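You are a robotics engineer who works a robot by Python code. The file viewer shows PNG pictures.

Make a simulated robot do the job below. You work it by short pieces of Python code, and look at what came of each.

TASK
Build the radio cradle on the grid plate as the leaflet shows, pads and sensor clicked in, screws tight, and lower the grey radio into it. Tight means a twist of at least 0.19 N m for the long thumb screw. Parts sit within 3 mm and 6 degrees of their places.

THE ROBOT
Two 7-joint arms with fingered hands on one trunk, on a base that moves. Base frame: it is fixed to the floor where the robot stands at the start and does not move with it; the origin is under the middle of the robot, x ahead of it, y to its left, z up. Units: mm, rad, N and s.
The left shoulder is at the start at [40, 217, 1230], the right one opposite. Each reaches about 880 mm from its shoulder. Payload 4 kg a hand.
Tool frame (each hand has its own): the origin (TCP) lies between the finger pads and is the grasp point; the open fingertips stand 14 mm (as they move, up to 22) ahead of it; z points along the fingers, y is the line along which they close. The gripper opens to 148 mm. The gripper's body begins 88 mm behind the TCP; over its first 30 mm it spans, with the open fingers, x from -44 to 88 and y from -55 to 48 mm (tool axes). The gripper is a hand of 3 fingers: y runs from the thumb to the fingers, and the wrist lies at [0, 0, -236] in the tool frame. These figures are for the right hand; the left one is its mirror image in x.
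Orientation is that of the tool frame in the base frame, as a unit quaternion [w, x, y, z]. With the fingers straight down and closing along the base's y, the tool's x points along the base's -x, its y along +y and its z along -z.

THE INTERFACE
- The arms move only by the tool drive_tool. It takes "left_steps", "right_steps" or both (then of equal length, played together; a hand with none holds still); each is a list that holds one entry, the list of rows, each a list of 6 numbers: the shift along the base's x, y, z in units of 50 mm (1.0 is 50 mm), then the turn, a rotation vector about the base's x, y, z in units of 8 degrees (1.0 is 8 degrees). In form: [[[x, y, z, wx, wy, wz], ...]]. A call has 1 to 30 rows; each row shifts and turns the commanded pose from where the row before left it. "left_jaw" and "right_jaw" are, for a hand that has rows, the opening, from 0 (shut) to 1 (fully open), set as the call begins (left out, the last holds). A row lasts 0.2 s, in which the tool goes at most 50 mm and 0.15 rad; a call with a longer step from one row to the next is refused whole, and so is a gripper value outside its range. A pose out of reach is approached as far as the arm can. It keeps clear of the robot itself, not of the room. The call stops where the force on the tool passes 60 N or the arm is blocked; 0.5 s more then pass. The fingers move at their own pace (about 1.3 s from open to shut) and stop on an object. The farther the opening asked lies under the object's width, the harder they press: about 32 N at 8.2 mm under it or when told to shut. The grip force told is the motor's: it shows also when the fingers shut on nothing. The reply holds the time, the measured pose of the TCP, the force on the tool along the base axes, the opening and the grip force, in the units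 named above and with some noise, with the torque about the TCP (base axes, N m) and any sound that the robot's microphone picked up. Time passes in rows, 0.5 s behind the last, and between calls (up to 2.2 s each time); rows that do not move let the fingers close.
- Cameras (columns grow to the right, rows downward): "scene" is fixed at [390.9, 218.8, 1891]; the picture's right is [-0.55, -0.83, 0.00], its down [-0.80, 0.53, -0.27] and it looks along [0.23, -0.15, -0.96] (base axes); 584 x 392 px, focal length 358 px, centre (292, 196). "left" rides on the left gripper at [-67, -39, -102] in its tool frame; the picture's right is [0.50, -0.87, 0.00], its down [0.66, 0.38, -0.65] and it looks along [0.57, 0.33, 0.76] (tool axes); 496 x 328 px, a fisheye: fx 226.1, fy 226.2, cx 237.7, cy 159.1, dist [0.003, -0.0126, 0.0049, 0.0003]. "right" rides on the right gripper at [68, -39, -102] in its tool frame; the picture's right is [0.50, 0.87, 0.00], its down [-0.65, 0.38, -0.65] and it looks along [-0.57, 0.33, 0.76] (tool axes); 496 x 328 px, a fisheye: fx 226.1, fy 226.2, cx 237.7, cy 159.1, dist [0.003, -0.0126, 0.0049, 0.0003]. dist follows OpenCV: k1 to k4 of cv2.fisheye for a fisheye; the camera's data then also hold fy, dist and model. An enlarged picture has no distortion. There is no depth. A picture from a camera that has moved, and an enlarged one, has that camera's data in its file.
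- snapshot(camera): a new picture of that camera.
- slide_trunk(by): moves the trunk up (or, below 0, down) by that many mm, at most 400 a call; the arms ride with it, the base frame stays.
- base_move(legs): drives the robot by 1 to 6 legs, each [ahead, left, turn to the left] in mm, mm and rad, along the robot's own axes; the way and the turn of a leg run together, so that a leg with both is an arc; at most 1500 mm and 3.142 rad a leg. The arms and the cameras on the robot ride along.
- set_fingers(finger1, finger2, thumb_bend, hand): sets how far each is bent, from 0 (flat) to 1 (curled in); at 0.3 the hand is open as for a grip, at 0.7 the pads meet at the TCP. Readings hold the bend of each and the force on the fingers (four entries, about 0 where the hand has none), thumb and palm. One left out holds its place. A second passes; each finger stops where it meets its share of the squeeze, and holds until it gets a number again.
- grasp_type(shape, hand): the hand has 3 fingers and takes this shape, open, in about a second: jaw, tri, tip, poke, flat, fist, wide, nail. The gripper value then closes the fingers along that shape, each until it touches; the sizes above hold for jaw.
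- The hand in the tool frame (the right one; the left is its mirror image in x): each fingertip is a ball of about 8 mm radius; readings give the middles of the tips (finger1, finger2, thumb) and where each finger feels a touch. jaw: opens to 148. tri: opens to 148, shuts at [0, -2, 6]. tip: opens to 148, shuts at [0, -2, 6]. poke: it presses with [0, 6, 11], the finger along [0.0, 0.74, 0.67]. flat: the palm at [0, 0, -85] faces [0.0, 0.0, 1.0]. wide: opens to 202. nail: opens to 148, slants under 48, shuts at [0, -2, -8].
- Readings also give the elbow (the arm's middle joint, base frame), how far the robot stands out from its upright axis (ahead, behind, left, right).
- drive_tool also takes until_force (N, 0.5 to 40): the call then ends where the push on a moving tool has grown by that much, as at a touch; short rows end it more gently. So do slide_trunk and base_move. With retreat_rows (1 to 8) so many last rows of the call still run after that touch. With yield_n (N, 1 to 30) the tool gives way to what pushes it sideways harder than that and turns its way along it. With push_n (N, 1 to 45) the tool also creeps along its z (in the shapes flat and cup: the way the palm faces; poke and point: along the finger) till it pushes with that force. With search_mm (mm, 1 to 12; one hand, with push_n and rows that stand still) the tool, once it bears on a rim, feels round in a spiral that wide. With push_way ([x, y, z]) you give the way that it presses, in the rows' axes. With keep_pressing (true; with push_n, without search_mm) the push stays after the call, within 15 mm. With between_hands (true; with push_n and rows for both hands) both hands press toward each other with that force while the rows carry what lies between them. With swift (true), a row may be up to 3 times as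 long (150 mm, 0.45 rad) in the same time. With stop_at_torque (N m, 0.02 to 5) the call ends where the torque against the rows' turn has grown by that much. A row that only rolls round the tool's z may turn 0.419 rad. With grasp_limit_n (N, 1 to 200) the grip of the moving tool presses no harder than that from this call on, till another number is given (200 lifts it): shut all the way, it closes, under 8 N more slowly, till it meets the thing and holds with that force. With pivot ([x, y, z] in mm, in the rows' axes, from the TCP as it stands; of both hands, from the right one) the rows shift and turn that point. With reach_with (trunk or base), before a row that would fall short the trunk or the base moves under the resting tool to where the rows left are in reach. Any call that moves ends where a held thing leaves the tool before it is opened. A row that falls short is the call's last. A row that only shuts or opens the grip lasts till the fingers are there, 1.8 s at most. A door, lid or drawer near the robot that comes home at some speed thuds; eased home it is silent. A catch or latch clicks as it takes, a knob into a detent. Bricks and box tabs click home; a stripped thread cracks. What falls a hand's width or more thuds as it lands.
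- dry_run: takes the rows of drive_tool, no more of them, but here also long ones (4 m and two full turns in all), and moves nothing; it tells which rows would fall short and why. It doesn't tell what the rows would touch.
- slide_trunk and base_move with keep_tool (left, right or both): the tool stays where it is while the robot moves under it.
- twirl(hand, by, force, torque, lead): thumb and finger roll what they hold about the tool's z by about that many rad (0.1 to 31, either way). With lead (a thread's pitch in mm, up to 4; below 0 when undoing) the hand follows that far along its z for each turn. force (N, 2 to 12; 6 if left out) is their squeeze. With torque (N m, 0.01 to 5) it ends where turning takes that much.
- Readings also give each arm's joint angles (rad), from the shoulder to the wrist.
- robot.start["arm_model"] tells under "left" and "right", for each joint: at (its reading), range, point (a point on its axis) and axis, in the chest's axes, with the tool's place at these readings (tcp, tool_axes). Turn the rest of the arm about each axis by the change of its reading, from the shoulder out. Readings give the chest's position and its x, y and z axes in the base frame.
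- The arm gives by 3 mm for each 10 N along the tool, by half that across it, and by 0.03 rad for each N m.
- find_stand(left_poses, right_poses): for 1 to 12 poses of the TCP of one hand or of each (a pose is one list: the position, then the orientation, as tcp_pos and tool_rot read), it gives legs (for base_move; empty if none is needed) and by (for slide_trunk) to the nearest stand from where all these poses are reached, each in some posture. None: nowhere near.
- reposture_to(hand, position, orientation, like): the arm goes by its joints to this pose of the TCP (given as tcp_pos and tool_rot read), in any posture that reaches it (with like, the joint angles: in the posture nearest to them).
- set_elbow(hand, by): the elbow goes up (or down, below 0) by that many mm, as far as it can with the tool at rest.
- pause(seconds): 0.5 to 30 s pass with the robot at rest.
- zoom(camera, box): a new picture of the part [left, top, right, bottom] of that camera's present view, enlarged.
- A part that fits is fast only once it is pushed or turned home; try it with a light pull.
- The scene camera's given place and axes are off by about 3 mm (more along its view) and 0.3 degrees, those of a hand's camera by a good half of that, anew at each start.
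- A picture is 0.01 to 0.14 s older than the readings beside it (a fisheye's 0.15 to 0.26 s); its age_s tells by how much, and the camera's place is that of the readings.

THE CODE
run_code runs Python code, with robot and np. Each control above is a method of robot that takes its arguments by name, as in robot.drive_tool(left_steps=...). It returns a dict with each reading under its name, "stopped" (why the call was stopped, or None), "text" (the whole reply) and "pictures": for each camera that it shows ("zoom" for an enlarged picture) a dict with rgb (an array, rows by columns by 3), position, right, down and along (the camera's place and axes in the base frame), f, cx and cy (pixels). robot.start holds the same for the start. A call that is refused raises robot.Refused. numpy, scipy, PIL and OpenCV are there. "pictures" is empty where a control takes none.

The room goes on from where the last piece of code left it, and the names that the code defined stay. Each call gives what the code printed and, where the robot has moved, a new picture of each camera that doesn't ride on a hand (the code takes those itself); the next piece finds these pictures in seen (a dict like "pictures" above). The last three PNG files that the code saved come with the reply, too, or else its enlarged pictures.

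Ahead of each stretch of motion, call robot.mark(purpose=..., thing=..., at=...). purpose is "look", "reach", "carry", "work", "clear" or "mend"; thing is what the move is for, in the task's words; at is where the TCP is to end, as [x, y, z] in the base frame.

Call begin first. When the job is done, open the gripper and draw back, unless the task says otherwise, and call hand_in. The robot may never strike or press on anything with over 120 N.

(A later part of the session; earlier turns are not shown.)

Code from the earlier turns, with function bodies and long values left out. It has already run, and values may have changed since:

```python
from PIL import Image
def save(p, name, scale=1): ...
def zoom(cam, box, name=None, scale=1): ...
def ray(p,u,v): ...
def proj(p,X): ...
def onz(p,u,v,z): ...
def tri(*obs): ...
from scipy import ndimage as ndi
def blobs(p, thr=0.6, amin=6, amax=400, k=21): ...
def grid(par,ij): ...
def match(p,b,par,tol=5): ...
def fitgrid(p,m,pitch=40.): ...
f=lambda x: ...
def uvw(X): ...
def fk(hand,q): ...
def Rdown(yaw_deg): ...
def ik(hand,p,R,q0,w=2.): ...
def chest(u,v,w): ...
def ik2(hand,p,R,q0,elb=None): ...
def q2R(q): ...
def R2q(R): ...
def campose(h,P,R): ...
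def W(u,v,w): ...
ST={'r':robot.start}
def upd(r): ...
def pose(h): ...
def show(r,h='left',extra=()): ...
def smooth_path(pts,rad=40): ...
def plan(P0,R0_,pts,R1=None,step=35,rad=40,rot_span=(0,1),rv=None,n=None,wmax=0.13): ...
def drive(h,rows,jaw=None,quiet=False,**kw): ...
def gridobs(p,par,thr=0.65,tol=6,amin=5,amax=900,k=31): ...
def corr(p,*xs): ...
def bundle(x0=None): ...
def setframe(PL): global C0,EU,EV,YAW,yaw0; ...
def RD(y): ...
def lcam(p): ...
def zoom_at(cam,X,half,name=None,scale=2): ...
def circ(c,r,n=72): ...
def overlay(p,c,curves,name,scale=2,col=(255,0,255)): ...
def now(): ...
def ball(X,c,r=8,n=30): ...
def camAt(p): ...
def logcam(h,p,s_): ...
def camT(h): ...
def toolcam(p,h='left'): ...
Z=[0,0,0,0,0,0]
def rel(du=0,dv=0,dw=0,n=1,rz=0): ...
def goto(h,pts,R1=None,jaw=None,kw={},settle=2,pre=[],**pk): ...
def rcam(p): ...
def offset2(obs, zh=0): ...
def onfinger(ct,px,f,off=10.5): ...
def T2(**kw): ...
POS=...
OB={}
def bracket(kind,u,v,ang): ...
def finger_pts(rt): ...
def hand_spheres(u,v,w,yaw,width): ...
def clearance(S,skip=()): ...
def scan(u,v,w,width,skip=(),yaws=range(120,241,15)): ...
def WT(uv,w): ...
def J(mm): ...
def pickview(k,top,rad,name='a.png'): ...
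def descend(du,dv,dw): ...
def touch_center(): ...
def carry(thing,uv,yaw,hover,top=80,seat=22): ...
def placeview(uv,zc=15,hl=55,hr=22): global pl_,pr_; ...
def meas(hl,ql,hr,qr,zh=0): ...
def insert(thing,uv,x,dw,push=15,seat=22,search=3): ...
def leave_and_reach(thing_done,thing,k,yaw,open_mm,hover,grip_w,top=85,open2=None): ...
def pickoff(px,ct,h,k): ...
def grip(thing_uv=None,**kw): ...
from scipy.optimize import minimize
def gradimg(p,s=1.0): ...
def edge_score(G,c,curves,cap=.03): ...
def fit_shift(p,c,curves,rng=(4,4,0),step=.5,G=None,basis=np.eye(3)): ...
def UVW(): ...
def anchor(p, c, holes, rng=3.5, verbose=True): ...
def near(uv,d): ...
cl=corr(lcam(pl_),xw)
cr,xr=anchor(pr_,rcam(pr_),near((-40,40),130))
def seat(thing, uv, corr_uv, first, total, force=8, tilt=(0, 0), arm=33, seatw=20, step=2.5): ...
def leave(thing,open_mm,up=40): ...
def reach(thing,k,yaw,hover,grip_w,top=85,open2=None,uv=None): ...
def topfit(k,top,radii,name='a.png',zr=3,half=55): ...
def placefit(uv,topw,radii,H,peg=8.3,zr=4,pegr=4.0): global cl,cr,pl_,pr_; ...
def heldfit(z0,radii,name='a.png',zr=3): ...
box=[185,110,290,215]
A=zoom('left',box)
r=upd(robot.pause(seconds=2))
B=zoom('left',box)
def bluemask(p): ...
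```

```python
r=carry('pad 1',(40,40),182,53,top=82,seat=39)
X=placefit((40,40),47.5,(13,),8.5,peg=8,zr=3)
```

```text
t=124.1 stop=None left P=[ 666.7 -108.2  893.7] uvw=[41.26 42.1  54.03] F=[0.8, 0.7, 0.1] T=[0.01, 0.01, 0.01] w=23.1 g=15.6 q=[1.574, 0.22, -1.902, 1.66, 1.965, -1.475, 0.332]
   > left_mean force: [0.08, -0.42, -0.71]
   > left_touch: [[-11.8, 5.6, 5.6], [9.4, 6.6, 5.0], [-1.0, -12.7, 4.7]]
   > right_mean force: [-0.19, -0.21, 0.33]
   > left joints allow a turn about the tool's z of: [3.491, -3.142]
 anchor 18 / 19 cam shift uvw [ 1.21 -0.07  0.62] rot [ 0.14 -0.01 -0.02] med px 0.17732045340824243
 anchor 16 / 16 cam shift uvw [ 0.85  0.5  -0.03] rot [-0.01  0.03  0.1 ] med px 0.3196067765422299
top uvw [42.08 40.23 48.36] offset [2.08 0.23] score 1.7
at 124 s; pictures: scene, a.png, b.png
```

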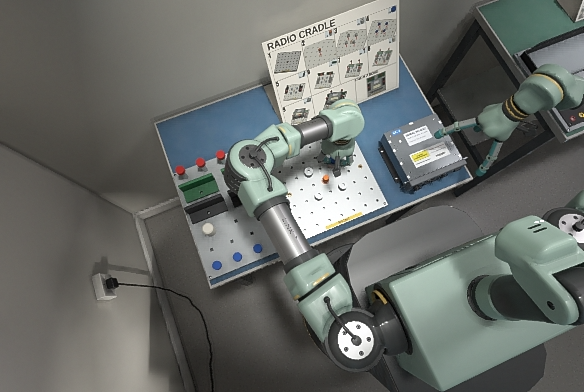

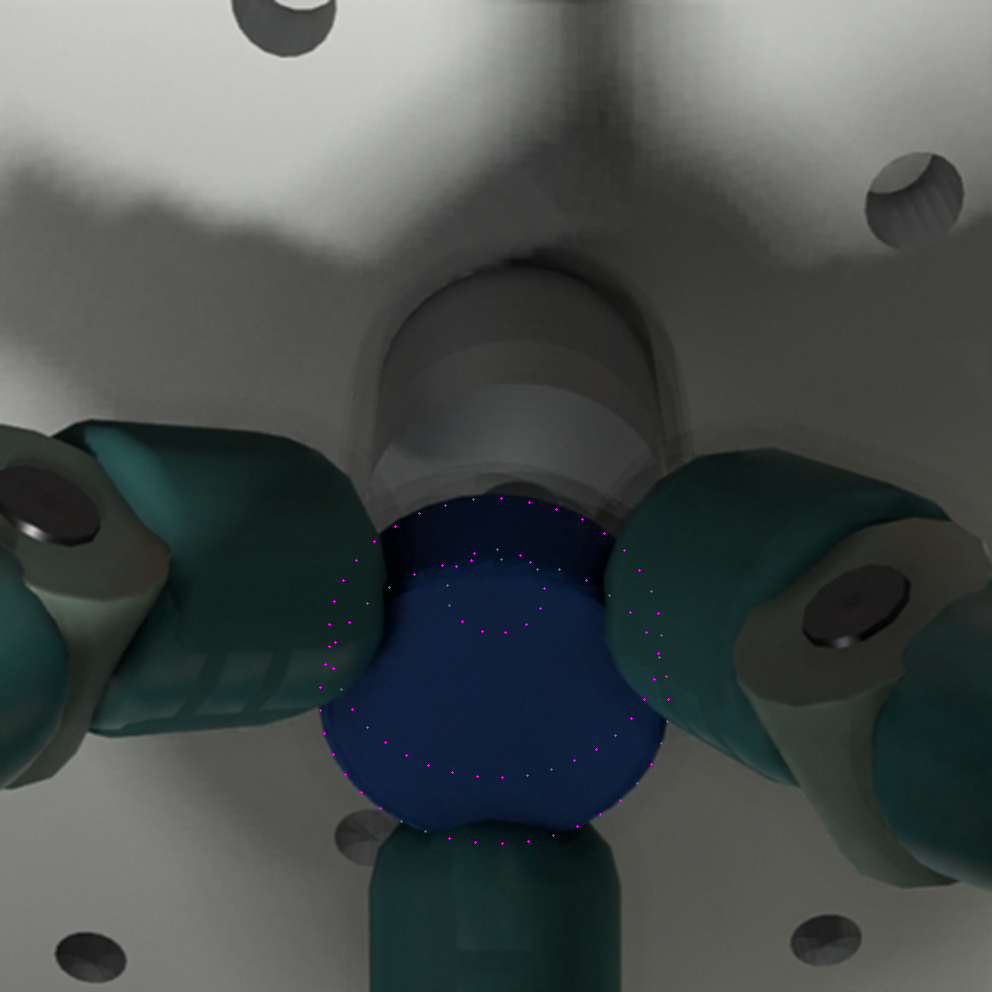

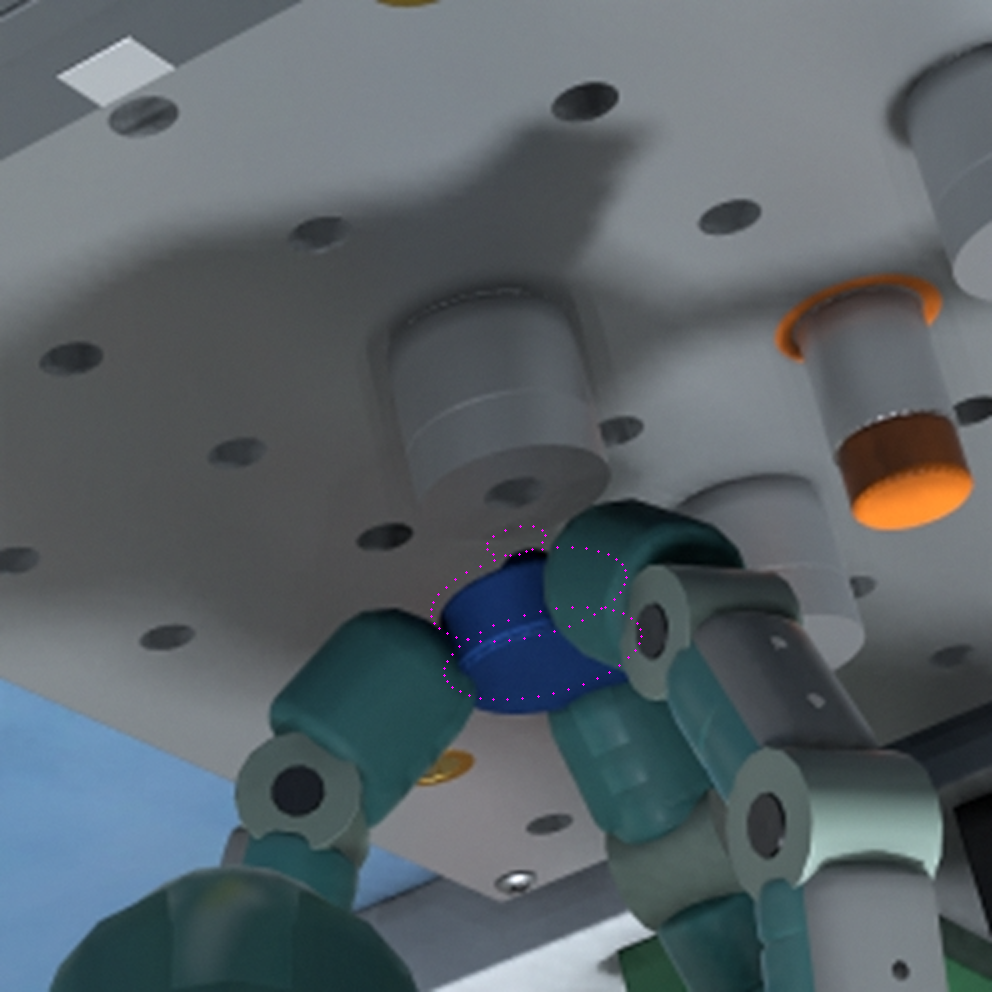

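```python
def cyl_curves(X,c,rt,rb,H):
    # outline of an upright cylinder with top centre X as camera c sees it
    d=c['position']-X; a0=np.arctan2(d[1],d[0]); a=a0+np.linspace(-1.45,1.45,30)
    base=X-[0,0,H]+rb*np.c_[np.cos(a),np.sin(a),0*a]
    return [circ(X,rt,70),base]
def jointfit(X,rt,rb,H,hole=None,views=None,span=6):
    views=views or [(pl_,cl),(pr_,cr)]; Gs=[gradimg(p) for p,c in views]
    def sc(X): return sum(edge_score(G,c,cyl_curves(X,c,rt,rb,H)+([circ(X,hole,40)] if hole else [])) for G,(p,c) in zip(Gs,views))
    d=X-views[0][1]['position']; d/=np.linalg.norm(d)
    best=max((sc(X+t*d),t) for t in np.arange(-span,span,.4)); X1=X+best[1]*d
    s=minimize(lambda y:-sc(X1+y),np.zeros(3),method='Nelder-Mead',options=dict(xatol=.02,fatol=1e-4,initial_simplex=np.vstack([np.zeros(3),.4*np.eye(3)])))
    X2=X1+s.x
    for (p,c),nm in zip(views,('a.png','b.png')): overlay(p,c,[x[::2] for x in cyl_curves(X2,c,rt,rb,H)],nm)
    print('joint top uvw',uvw(X2),'score',round(-s.fun,2)); return uvw(X2)
Xp=jointfit(W(*X),12.9,13,8.5)
d,s=fit_shift(pr_,cr,[circ(W(40,40,24),4.3,40),circ(W(40,40,24),13,60)],(0,2,2),.5,None,UVW()); print('spacer top',d,s)
d,s=fit_shift(pl_,cl,cyl_curves(W(40,40,24),cl,13,13,24),(2,2,0),.5,None,UVW()); print('spacer top',d,s)
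```

```text
joint top uvw [41.61 39.46 49.56] score 2.81
spacer top [ 0.   -0.26  0.16] 1.571198501655765
spacer top [-0.08 -0.1   0.  ] 1.0873317564975453
at 124 s; pictures: a.png, b.png
```

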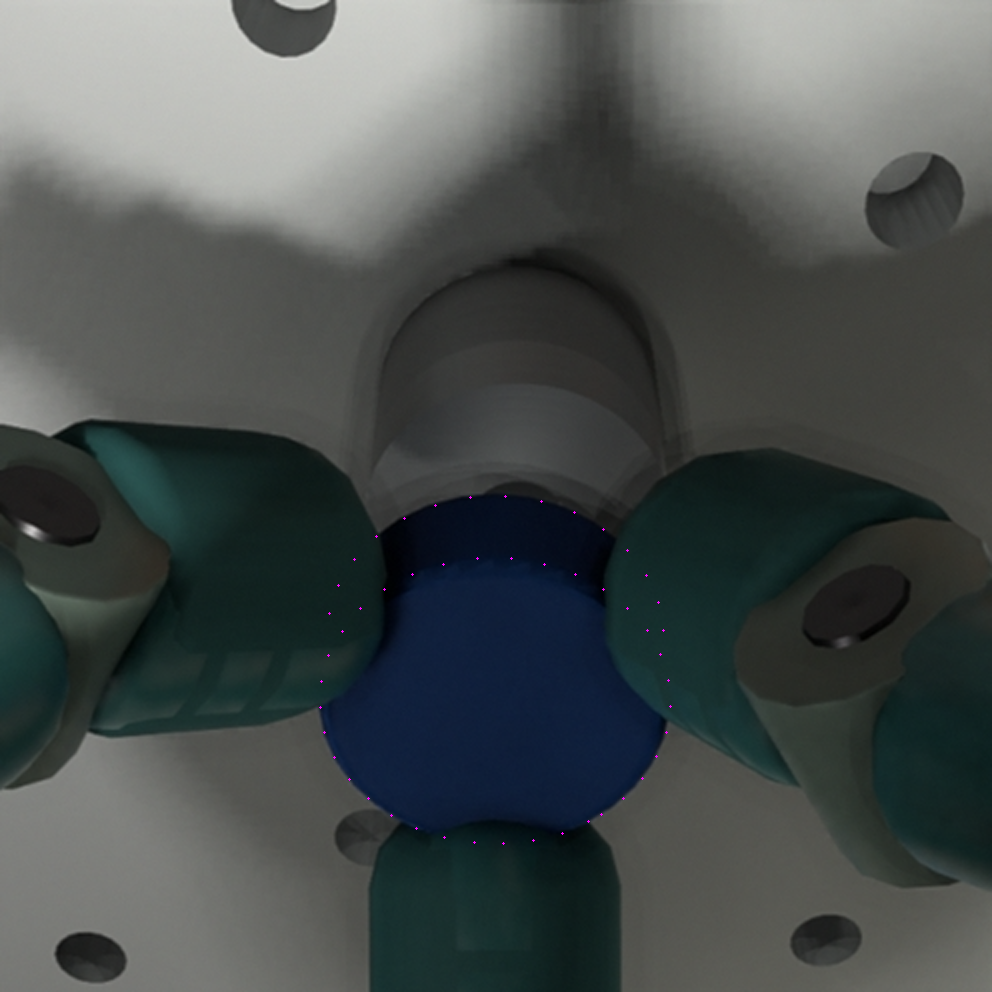

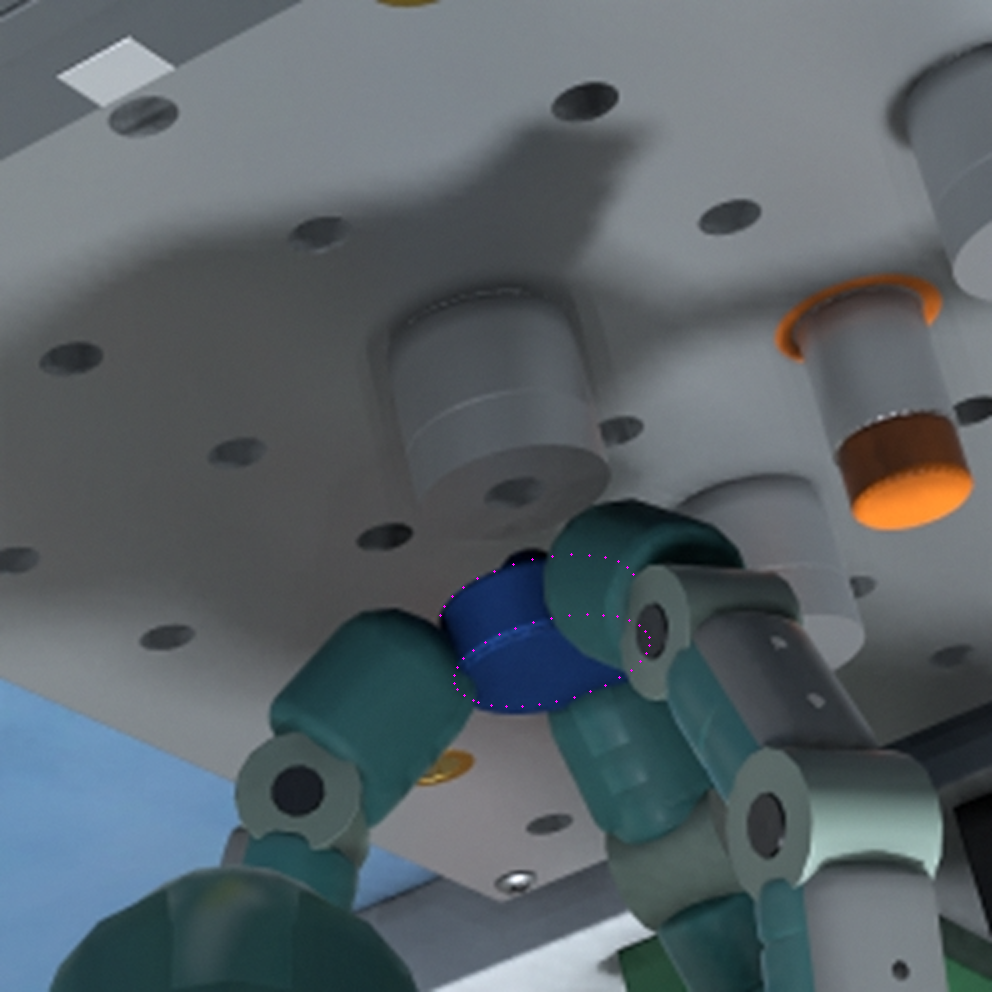

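```python
def views(uv,zc):
    global pl_,pr_,cl,cr
    pw=zoom_at('left',W(*uv,10),110); cw,xw=anchor(pw,lcam(pw),near(uv,130),verbose=False)
    pl_=zoom_at('left',W(*uv,zc),58); pr_=zoom_at('right',W(*uv,zc),22); logcam('left',pl_,ST['r'])
    cl=corr(lcam(pl_),xw); cr,xr=anchor(pr_,rcam(pr_),near(uv,130),verbose=False); return cw
def held_guess(cw,Xt):
    # world place of a tool-frame point, by way of the grid-anchored left camera
    ct=toolcam(pl_); c0,A0=camAt(ct); c1,A1=camAt(cw); return c1+A1@A0.T@(np.array(Xt)-c0)
def to_tool(cw,X):
    ct=toolcam(pl_); c0,A0=camAt(ct); c1,A1=camAt(cw); return c0+A0@A1.T@(X-c1)
Xt=to_tool(cl,W(*Xp)); print('pad in tool',Xt)
r=drive('left',rel(-1.6,0.4,-4)+rel(0,0,-3.5)+[Z]*2,quiet=True)
cw=views((40,40),30); Xq=uvw(held_guess(cw,Xt)); print('now',Xq)
e=np.array([40,39.9])-Xq[:2]; e=e if np.hypot(*e)>.5 else e*0
robot.mark(purpose='work',thing='pad 1',at=WT((40,40),37).tolist())
r=drive('left',rel(e[0],e[1],-0.5)+rel(0,0,-14,7),until_force=6)
cw=views((40,40),25); print('now',uvw(held_guess(cw,Xt))); save(pl_,'a.png',2); save(pr_,'b.png',2)
```

```text
pad in tool [-2.08 -0.57  4.54]
now [39.84 39.78 40.99]
t=127.9 stop=stopped in row 8 (left hand): the force on the tool changed by as much as was asked; the commanded pose now lies on the row's line, as far along as the tool got left P=[ 666.9 -105.2  877.8] uvw=[38.28 41.73 38.13] F=[-0.3, -2.8, 2.1] T=[0.01, -0.05, 0.03] w=23.1 g=15.7 q=[1.543, 0.225, -1.909, 1.655, 1.927, -1.457, 0.326]
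   > left_touch: [[-11.9, 5.8, 4.8], [9.8, 6.4, 4.8], [-1.3, -13.2, 5.2]]
   > left joints allow a turn about the tool's z of: [3.491, -3.142]
   > heard: snap
   > stopped in row 8 (left hand): the force on the tool changed by as much as was asked; the commanded pose now lies on the row's line, as far along as the tool got
now [39.1  39.29 33.71]
at 128 s; pictures: scene, a.png, b.png
```

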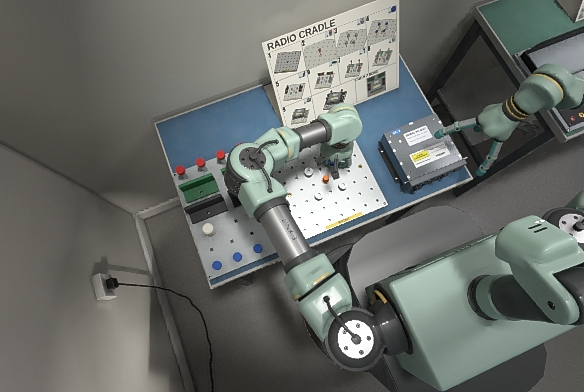

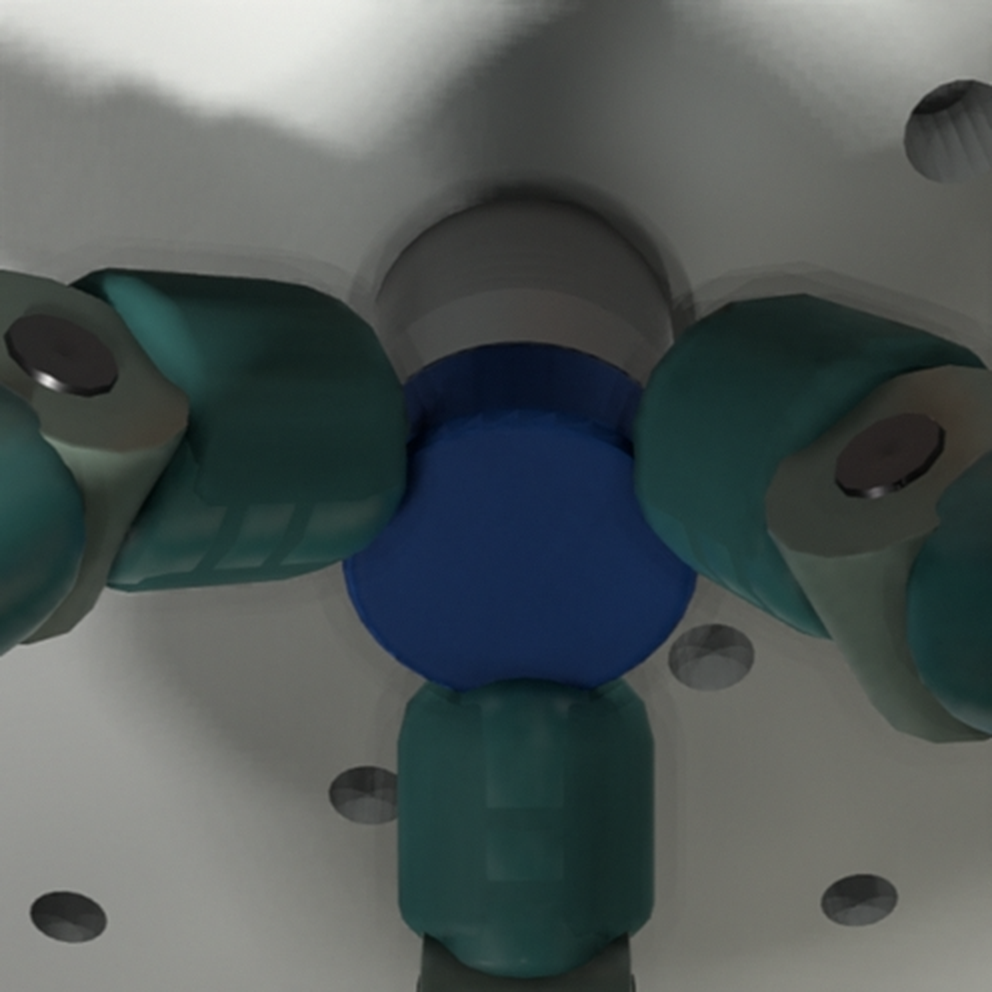

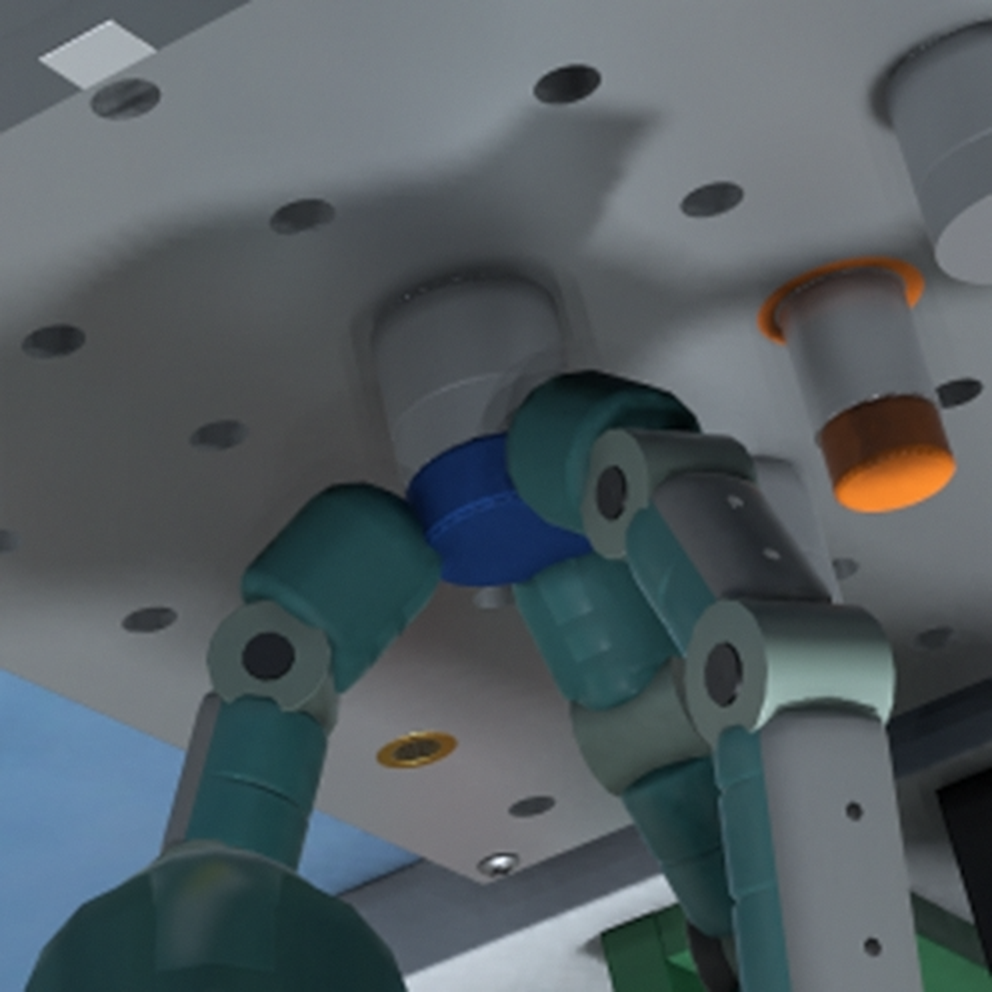

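```python
OB['sp1']=[('c',40,40,13,33)]; del OB['pad1']
def pick_pad(k):
    dv=topfit(k,9.8,(13,))
    assert np.hypot(*dv[:2])<5.5
    drive('left',rel(dv[0]*.85,dv[1]*.85,(dv[2]+10.5)*.4)+rel(0,0,(dv[2]+10.5)*.6)+[Z]*2,quiet=True)
    dv=topfit(k,9.8,(13,)); c=dv[:2]*0.8 if np.hypot(*dv[:2])>0.8 else (0,0)
    r=drive('left',rel(c[0],c[1],-1.5)+rel(0,0,-9,6),until_force=4,quiet=True); print(r['stopped'] is not None,uvw(pose('left')[0]),r.get('left_touch'))
    r=drive('left',rel(0,0,-2.5,1),quiet=True); print(r['left_force'],r.get('left_touch'))
    r=drive('left',[Z]*3,jaw=0,grasp_limit_n=16,quiet=True); print(r['left_width'],r['left_finger forces'],r['left_fingertips'],r.get('left_touch'))
    return topfit(k,9.8,(13,))
leave('pad 1',36); r=reach('pad 2','pad2',165,30,15,top=78)
dv=pick_pad('pad2')
p2=zoom_at('right',W(20,20,20),22); c2,_=anchor(p2,rcam(p2),near((20,20),130))
d,s=fit_shift(p2,c2,cyl_curves(W(40,40,33),c2,12.9,13,8.5),(0,2,3),.5,None,UVW()); print('pad1 top',33+d[2],d[1],s); save(p2,'b.png',2)
```

```text
t=134.1 stop=None left P=[567.5 225.4 870.1] uvw=[-267.54 -118.44   30.43] F=[0.7, 0.3, 0.5] T=[0.0, -0.01, 0.02] w=35.2 g=0.0 q=[1.522, 1.223, -2.032, 2.358, 1.6, -1.463, -0.204]
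   > left_mean force: [0.21, -0.09, -0.02]
   > right_mean force: [-0.11, 0.01, 0.11]
   > left joints allow a turn about the tool's z of: [2.793, -3.142]
top in tool [ 0.38 -2.63 19.18] score 2.2 vision duvw [ -2.48   1.1  -19.17] world duvw [ -2.06   0.04 -20.63]
top in tool [-0.78 -0.39 10.7 ] score 2.18 vision duvw [ -0.6   -0.65 -10.7 ] world duvw [  1.31  -0.03 -12.93]
True [-271.14 -117.7    18.13] [[-20.7, 12.6, 15.6], None, [0.0, -27.7, 14.7]]
[0.2, 1.1, 4.7] [[-21.5, 13.5, 14.8], None, [0.5, -27.9, 15.1]]
26.6 [8.9, 12.1, 0.0, 0.0, 7.0, 0.0] [[-14.9, 8.9, 4.7], [14.5, 8.7, 5.3], [0.4, -19.8, 4.0]] [[-11.1, 6.2, 5.7], [12.0, 6.2, 6.3], [2.0, -14.1, 3.5]]
top in tool [-1.51 -1.79  6.09] score 1.84 vision duvw [-2.12 -0.96 -6.1 ] world duvw [ 0.18 -1.57 -6.43]
 anchor 15 / 16 cam shift uvw [-0.68 -0.08  0.65] rot [-0.04  0.09 -0.02] med px 0.09209304241293914
pad1 top 33.3159728359431 -0.5057256020605565 2.664515657161193
at 138 s; pictures: scene, a.png, b.png
```

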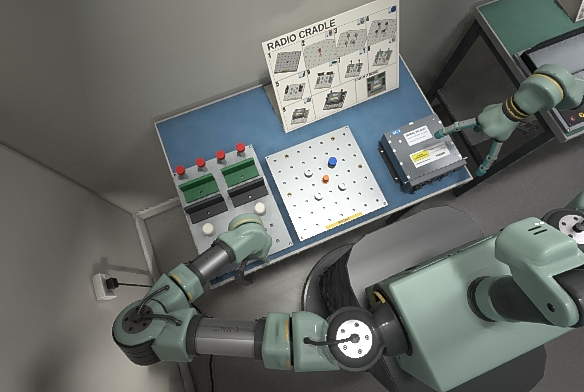

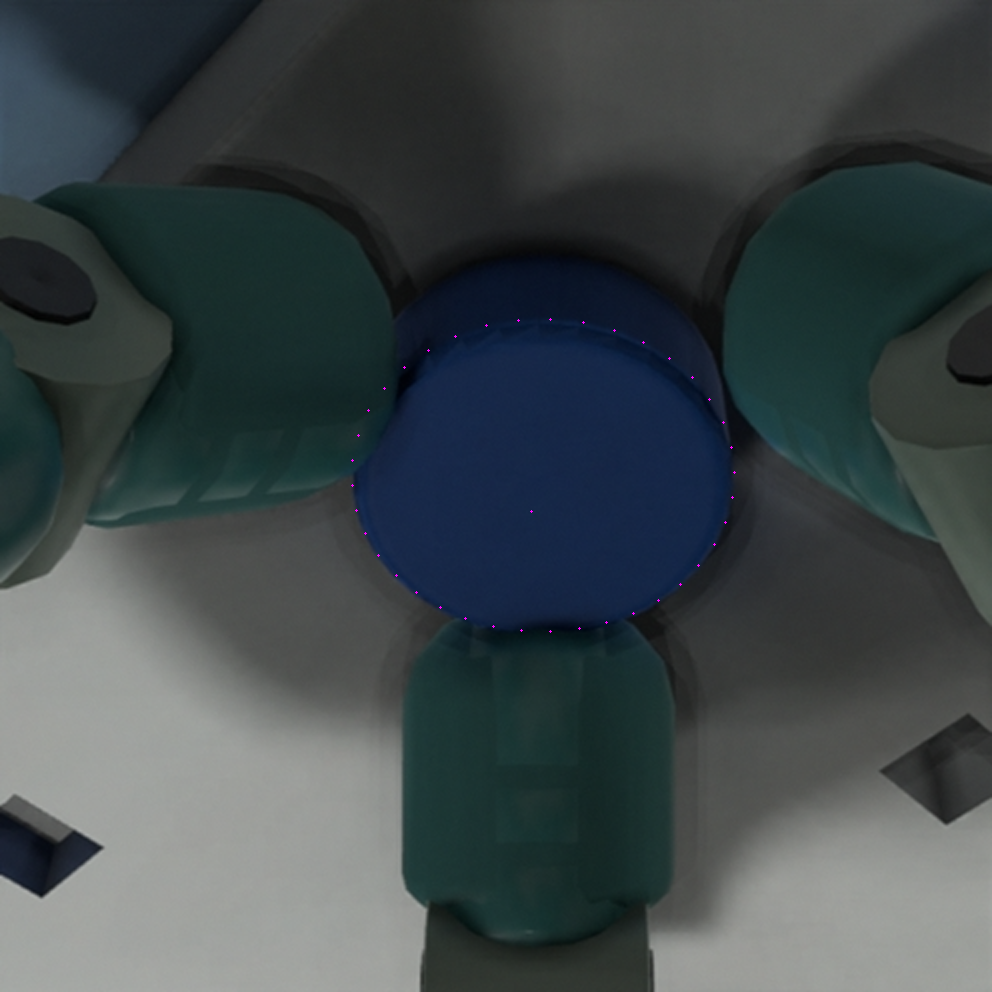

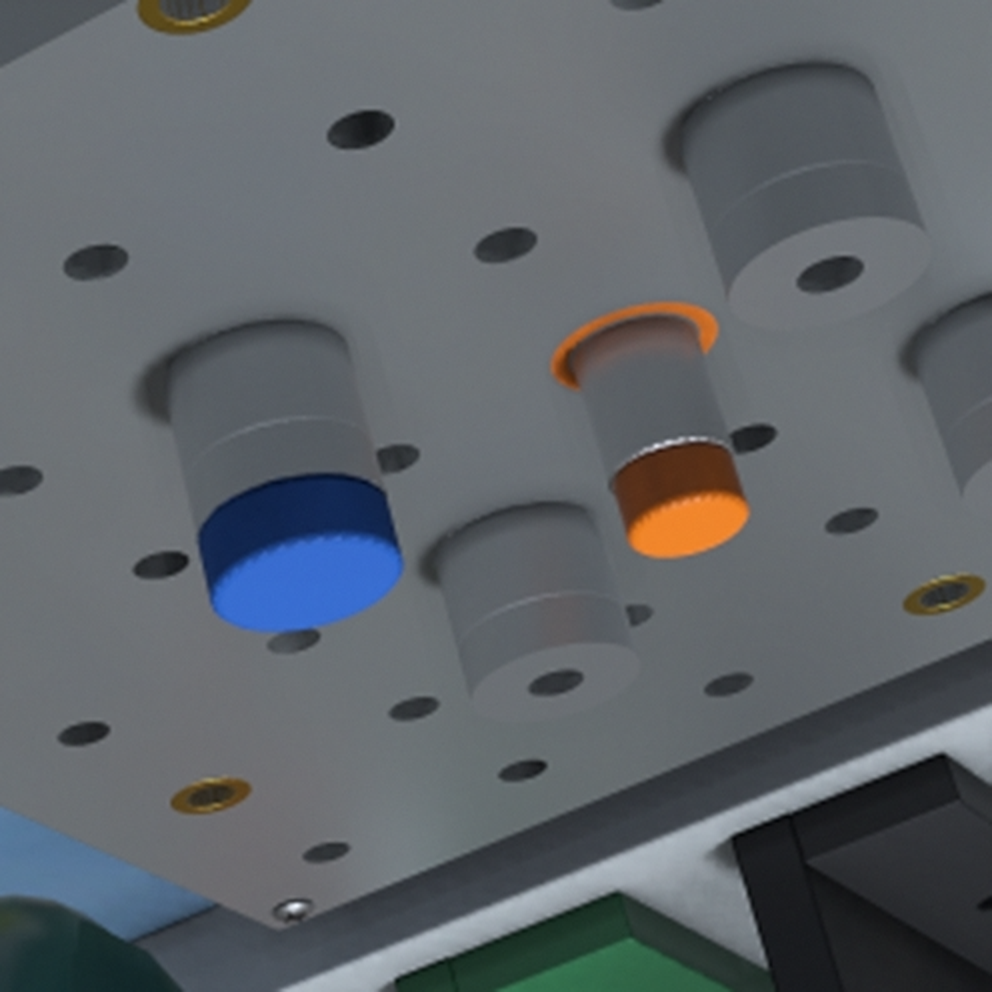

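```python
r=drive('left',[Z]*2,quiet=True); print(r['left_width'],r['left_finger forces'],r['left_fingertips'],r.get('left_touch'))
f=r['left_finger forces']; assert min(f[0],f[1],f[4])>11 and 21<r['left_width']<27.5
def pad_hover(thing,uv,yaw):
    global Xt
    r=carry(thing,uv,yaw,53,top=82,seat=38); assert r['stopped'] is None
    cw=views(uv,30); X0=held_guess(cw,[0,0,5])
    d,s=fit_shift(pl_,cl,cyl_curves(X0,cl,12.9,13,8.5),(5,5,0),.7,None,UVW())
    Xp=jointfit(X0+d@UVW(),12.9,13,8.5,span=4); Xt=to_tool(cl,W(*Xp)); print('pad in tool',Xt); return Xp
Xp=pad_hover('pad 2',(-40,40),165)
```

```text
26.7 [13.2, 16.2, 0.1, 0.0, 11.2, 0.0] [[-14.9, 7.6, 5.2], [14.5, 8.7, 5.3], [-0.3, -18.8, 3.6]] [[-9.4, 5.3, 4.9], [12.0, 6.6, 5.5], [0.4, -13.8, 3.8]]
t=142.3 stop=None left P=[681.6 -27.1 891. ] uvw=[-41.19  41.39  51.33] F=[-0.1, 0.4, -0.7] T=[0.0, -0.03, 0.03] w=26.6 g=16.5 q=[1.555, 0.436, -1.883, 1.787, 1.923, -1.506, -0.028]
   > left_mean force: [0.47, -0.24, -0.92]
   > left_touch: [[-9.8, 6.1, 4.3], [11.3, 5.1, 4.9], [0.1, -13.8, 3.9]]
   > right_mean force: [-0.05, -0.33, -0.1]
   > left joints allow a turn about the tool's z of: [3.142, -3.316]
joint top uvw [-40.14  40.52  47.4 ] score 2.78
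pad in tool [-0.87 -1.65  5.08]
at 142 s; pictures: scene, a.png, b.png
```

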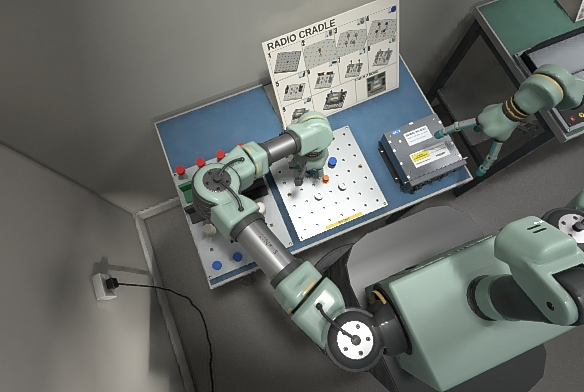

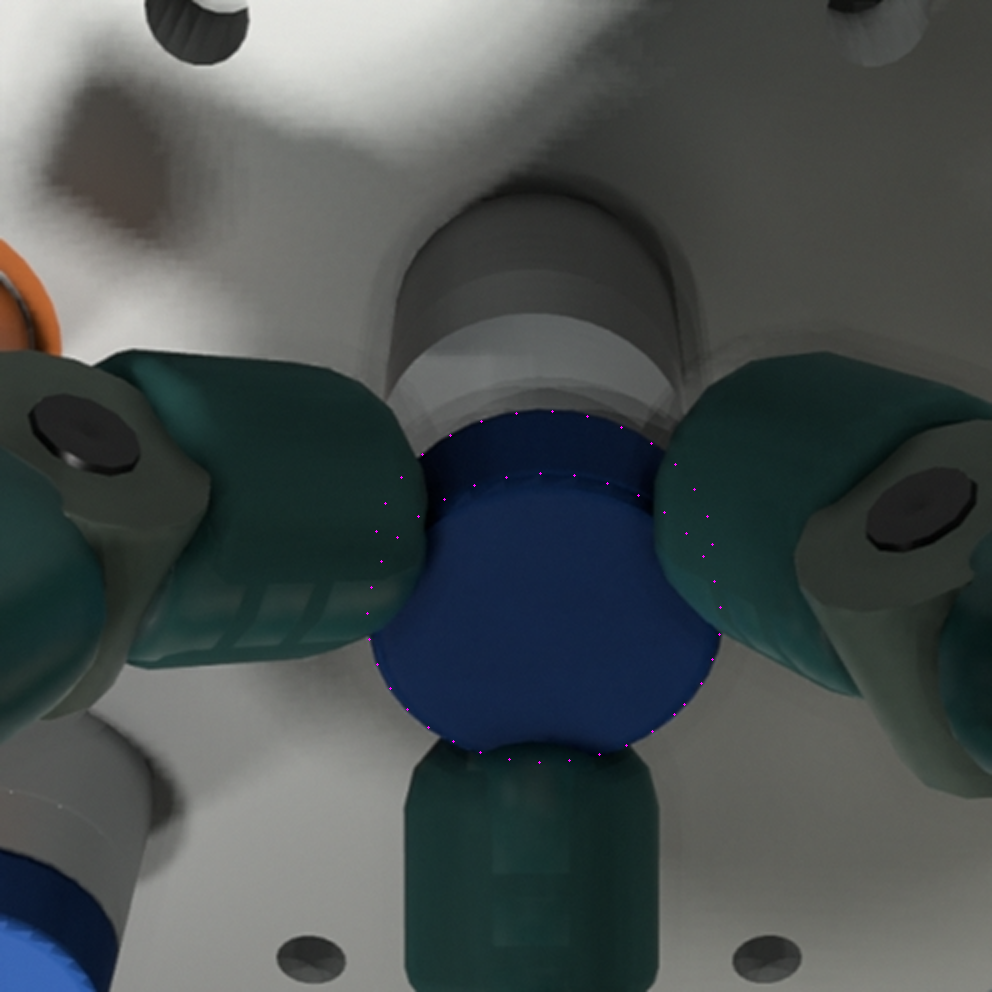

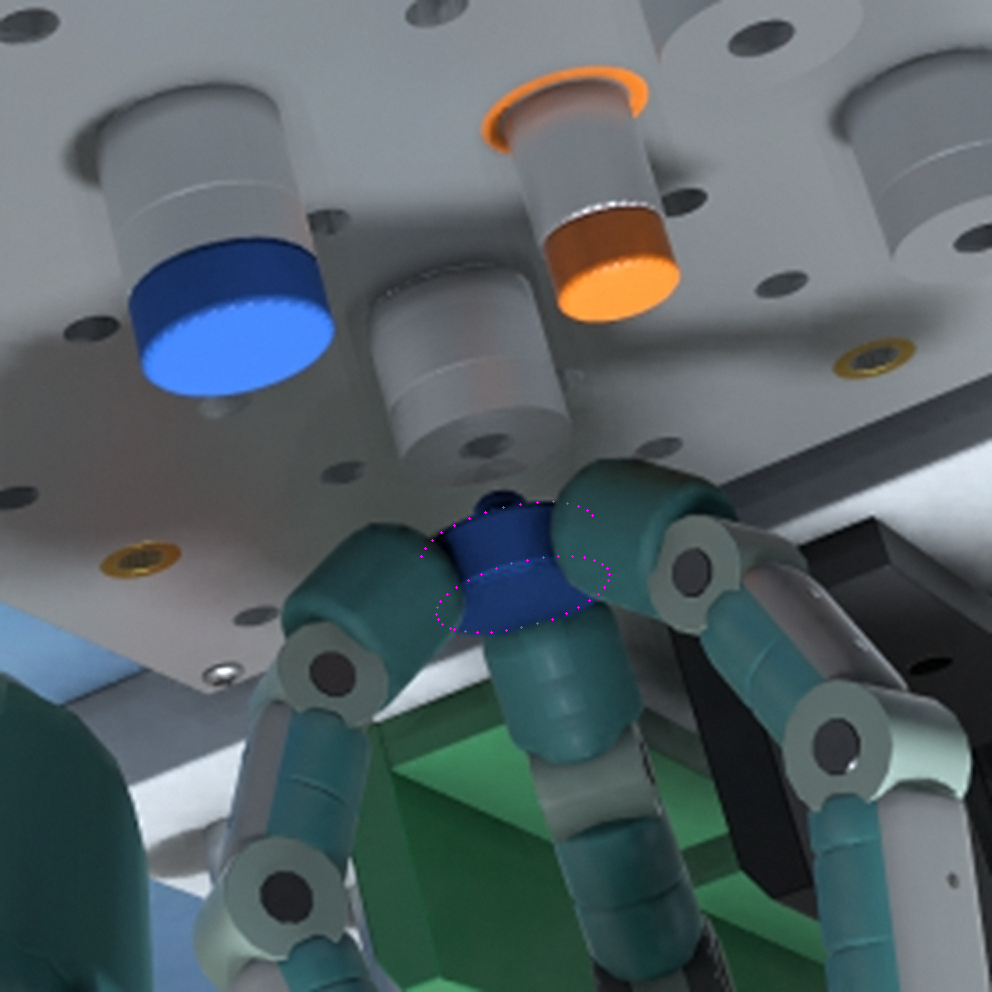

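```python
def pad_seat(thing,uv,Xp):
    e=np.array(uv)-Xp[:2]; dz=41.5-Xp[2]
    drive('left',rel(e[0],e[1],dz*.55)+rel(0,0,dz*.45)+[Z]*2,quiet=True)
    cw=views(uv,30); Xq=uvw(held_guess(cw,Xt)); print('now',Xq)
    e=np.array(uv)-Xq[:2]; e=e*.85 if np.hypot(*e)>.6 else e*0
    robot.mark(purpose='work',thing=thing,at=WT(uv,37).tolist())
    r=drive('left',rel(e[0],e[1],-0.5)+rel(0,0,-16,8),until_force=8)
    cw=views(uv,25); Xq=uvw(held_guess(cw,Xt)); print('now',Xq); save(pl_,'a.png',2); save(pr_,'b.png',2); return r,Xq
r,Xq=pad_seat('pad 2',(-40,40),Xp)
```

```text
now [-41.02  39.46  40.85]
t=146.0 stop=stopped in row 9 (left hand): the force on the tool changed by as much as was asked; the commanded pose now lies on the row's line, as far along as the tool got left P=[680.7 -28.  877.2] uvw=[-40.14  40.67  37.53] F=[1.0, -1.2, 3.1] T=[-0.03, -0.04, 0.03] w=27.2 g=15.8 q=[1.525, 0.435, -1.887, 1.778, 1.887, -1.491, -0.031]
   > left_touch: [[-9.5, 7.2, 5.4], [11.4, 6.1, 5.6], [0.9, -14.2, 3.9]]
   > left joints allow a turn about the tool's z of: [3.142, -3.316]
   > heard: snap
   > stopped in row 9 (left hand): the force on the tool changed by as much as was asked; the commanded pose now lies on the row's line, as far along as the tool got
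now [-41.    39.57  32.76]
at 146 s; pictures: scene, a.png, b.png
```

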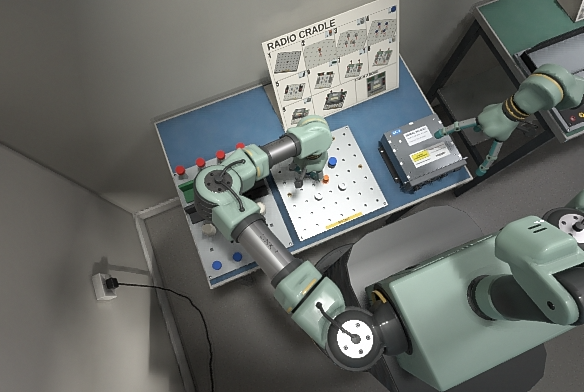

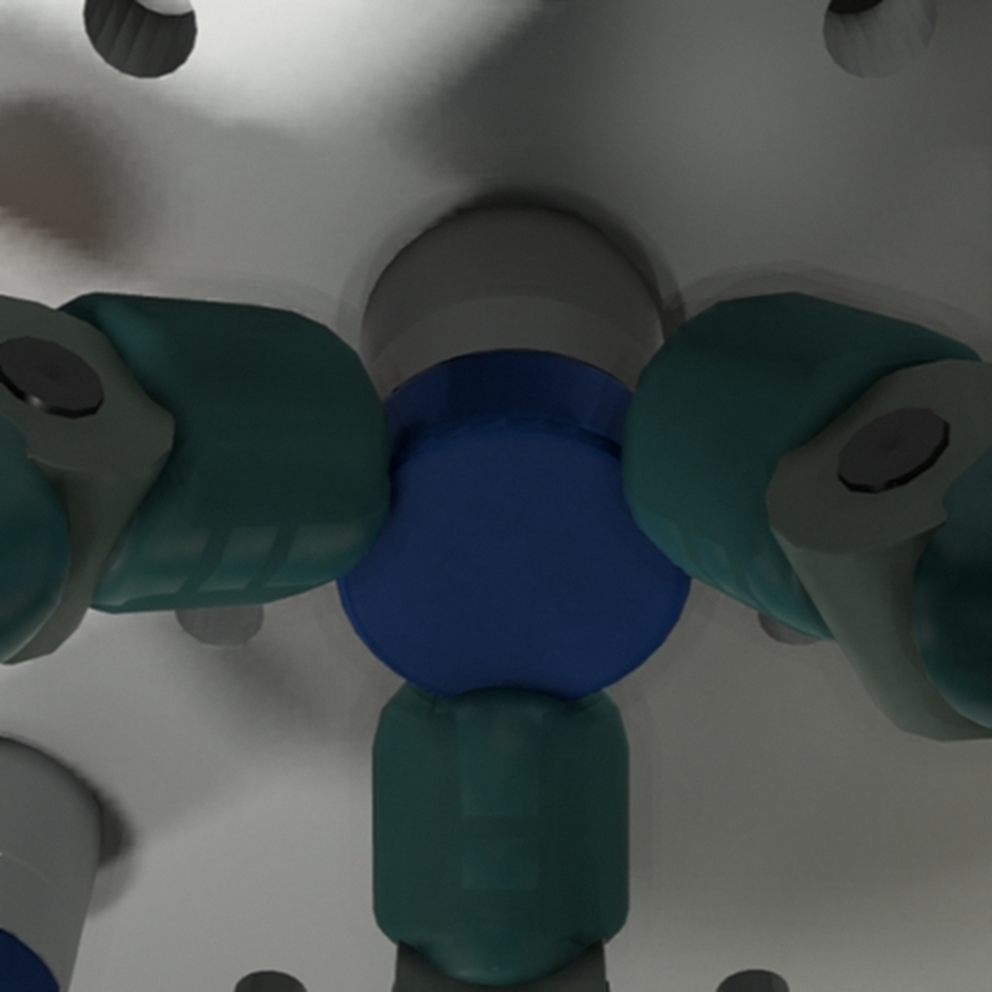

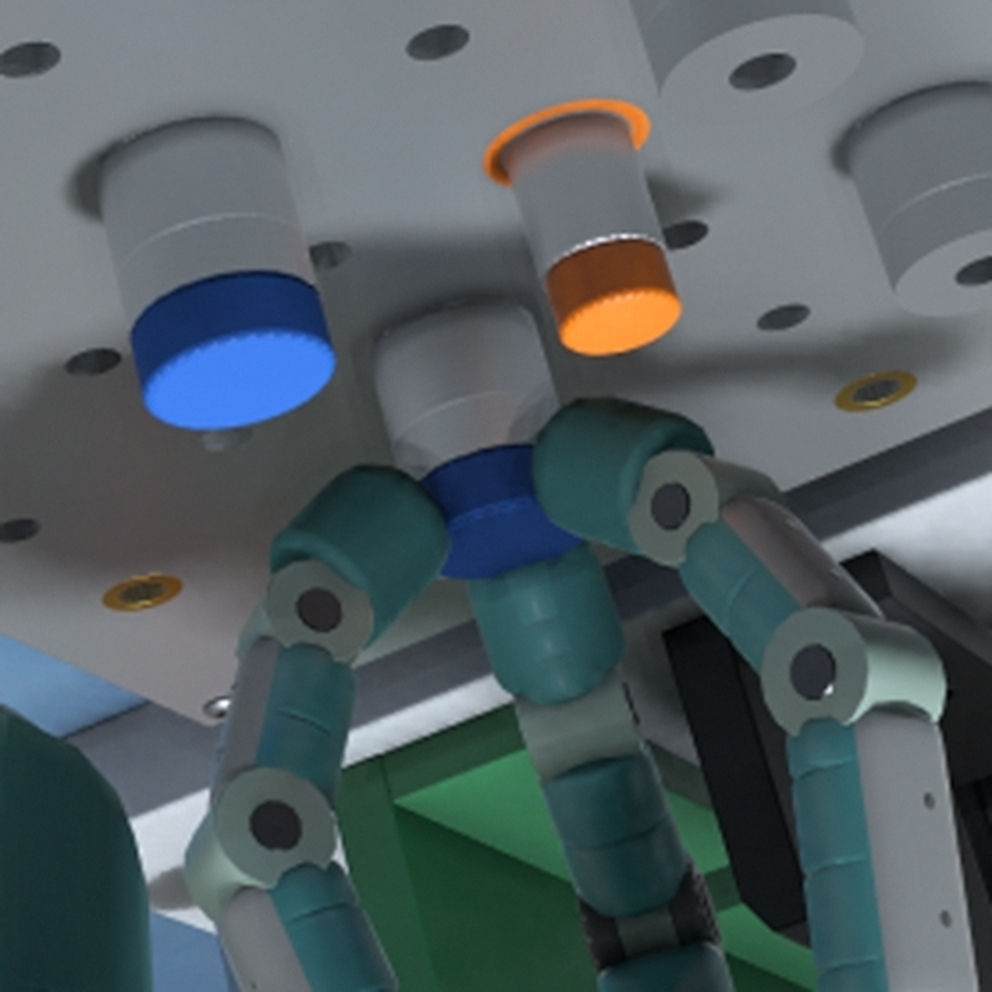

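```python
OB['sp2']=[('c',-40,40,13,34)]; del OB['pad2']
def finish_grip():
    r=drive('left',[Z]*1,quiet=True); print(r['left_width'],r['left_finger forces'],r['left_fingertips'],r.get('left_touch'))
    f=r['left_finger forces']; assert min(f[0],f[1],f[4])>10 and 21<r['left_width']<28
leave('pad 2',36); r=reach('pad 3','pad3',190,30,15,top=78)
dv=pick_pad('pad3'); assert -7.3<dv[2]<-4
finish_grip()
Xp=pad_hover('pad 3',(40,-40),190)
```

```text
t=151.6 stop=None left P=[580.6 289.3 870.7] uvw=[-332.76 -117.66   31.03] F=[1.3, 1.2, 0.1] T=[0.0, -0.03, -0.01] w=35.8 g=0.0 q=[1.541, 1.396, -2.023, 2.253, 1.653, -1.421, -0.075]
   > left_mean force: [-0.05, 0.07, -0.44]
   > right_mean force: [-0.03, 0.14, -0.04]
   > left joints allow a turn about the tool's z of: [2.793, -2.967]
top in tool [ 0.   -0.41 19.32] score 2.25 vision duvw [ -0.33  -0.05 -19.32] world duvw [  0.16  -0.74 -21.23]
top in tool [-0.07 -1.05 11.69] score 2.2 vision duvw [ -0.97  -0.24 -11.7 ] world duvw [ -0.79   0.51 -11.03]
True [-332.77 -119.19   17.13] [[-23.1, 10.2, 14.7], None, None]
[-1.5, 0.2, 7.5] [[-21.7, 12.3, 15.6], None, [0.1, -28.5, 15.4]]
26.1 [10.9, 11.1, 0.0, 0.0, 14.1, 0.0] [[-15.2, 8.9, 3.9], [14.5, 9.2, 5.1], [-0.5, -16.9, 3.8]] [[-11.4, 7.2, 5.6], [11.4, 6.8, 5.7], [0.1, -14.2, 6.0]]
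top in tool [-0.9   0.4   6.87] score 1.76 vision duvw [ 0.55 -0.8  -6.87] world duvw [ 0.25 -1.74 -6.43]
25.9 [13.8, 13.1, 0.0, 0.0, 15.9, 0.0] [[-15.9, 9.5, 5.0], [16.0, 8.5, 5.6], [-0.5, -16.9, 3.8]] [[-12.2, 6.9, 5.3], [10.8, 6.7, 5.1], [-0.9, -13.6, 5.6]]
t=161.4 stop=None left P=[584.9 -90.4 891.6] uvw=[ 39.26 -41.59  51.93] F=[-0.1, 0.7, -0.8] T=[-0.01, 0.0, 0.02] w=25.4 g=15.6 q=[1.56, 0.251, -1.909, 1.981, 1.847, -1.496, 0.791]
   > left_mean force: [0.08, 0.02, -0.1]
   > left_touch: [[-11.3, 6.2, 5.8], [10.8, 6.0, 4.1], [0.5, -13.6, 5.6]]
   > right_mean force: [-0.05, 0.06, -0.13]
   > left joints allow a turn about the tool's z of: [4.014, -2.269]
joint top uvw [ 40.45 -42.68  46.89] score 3.06
pad in tool [-1.08 -0.43  4.87]
at 161 s; pictures: scene, a.png, b.png
```

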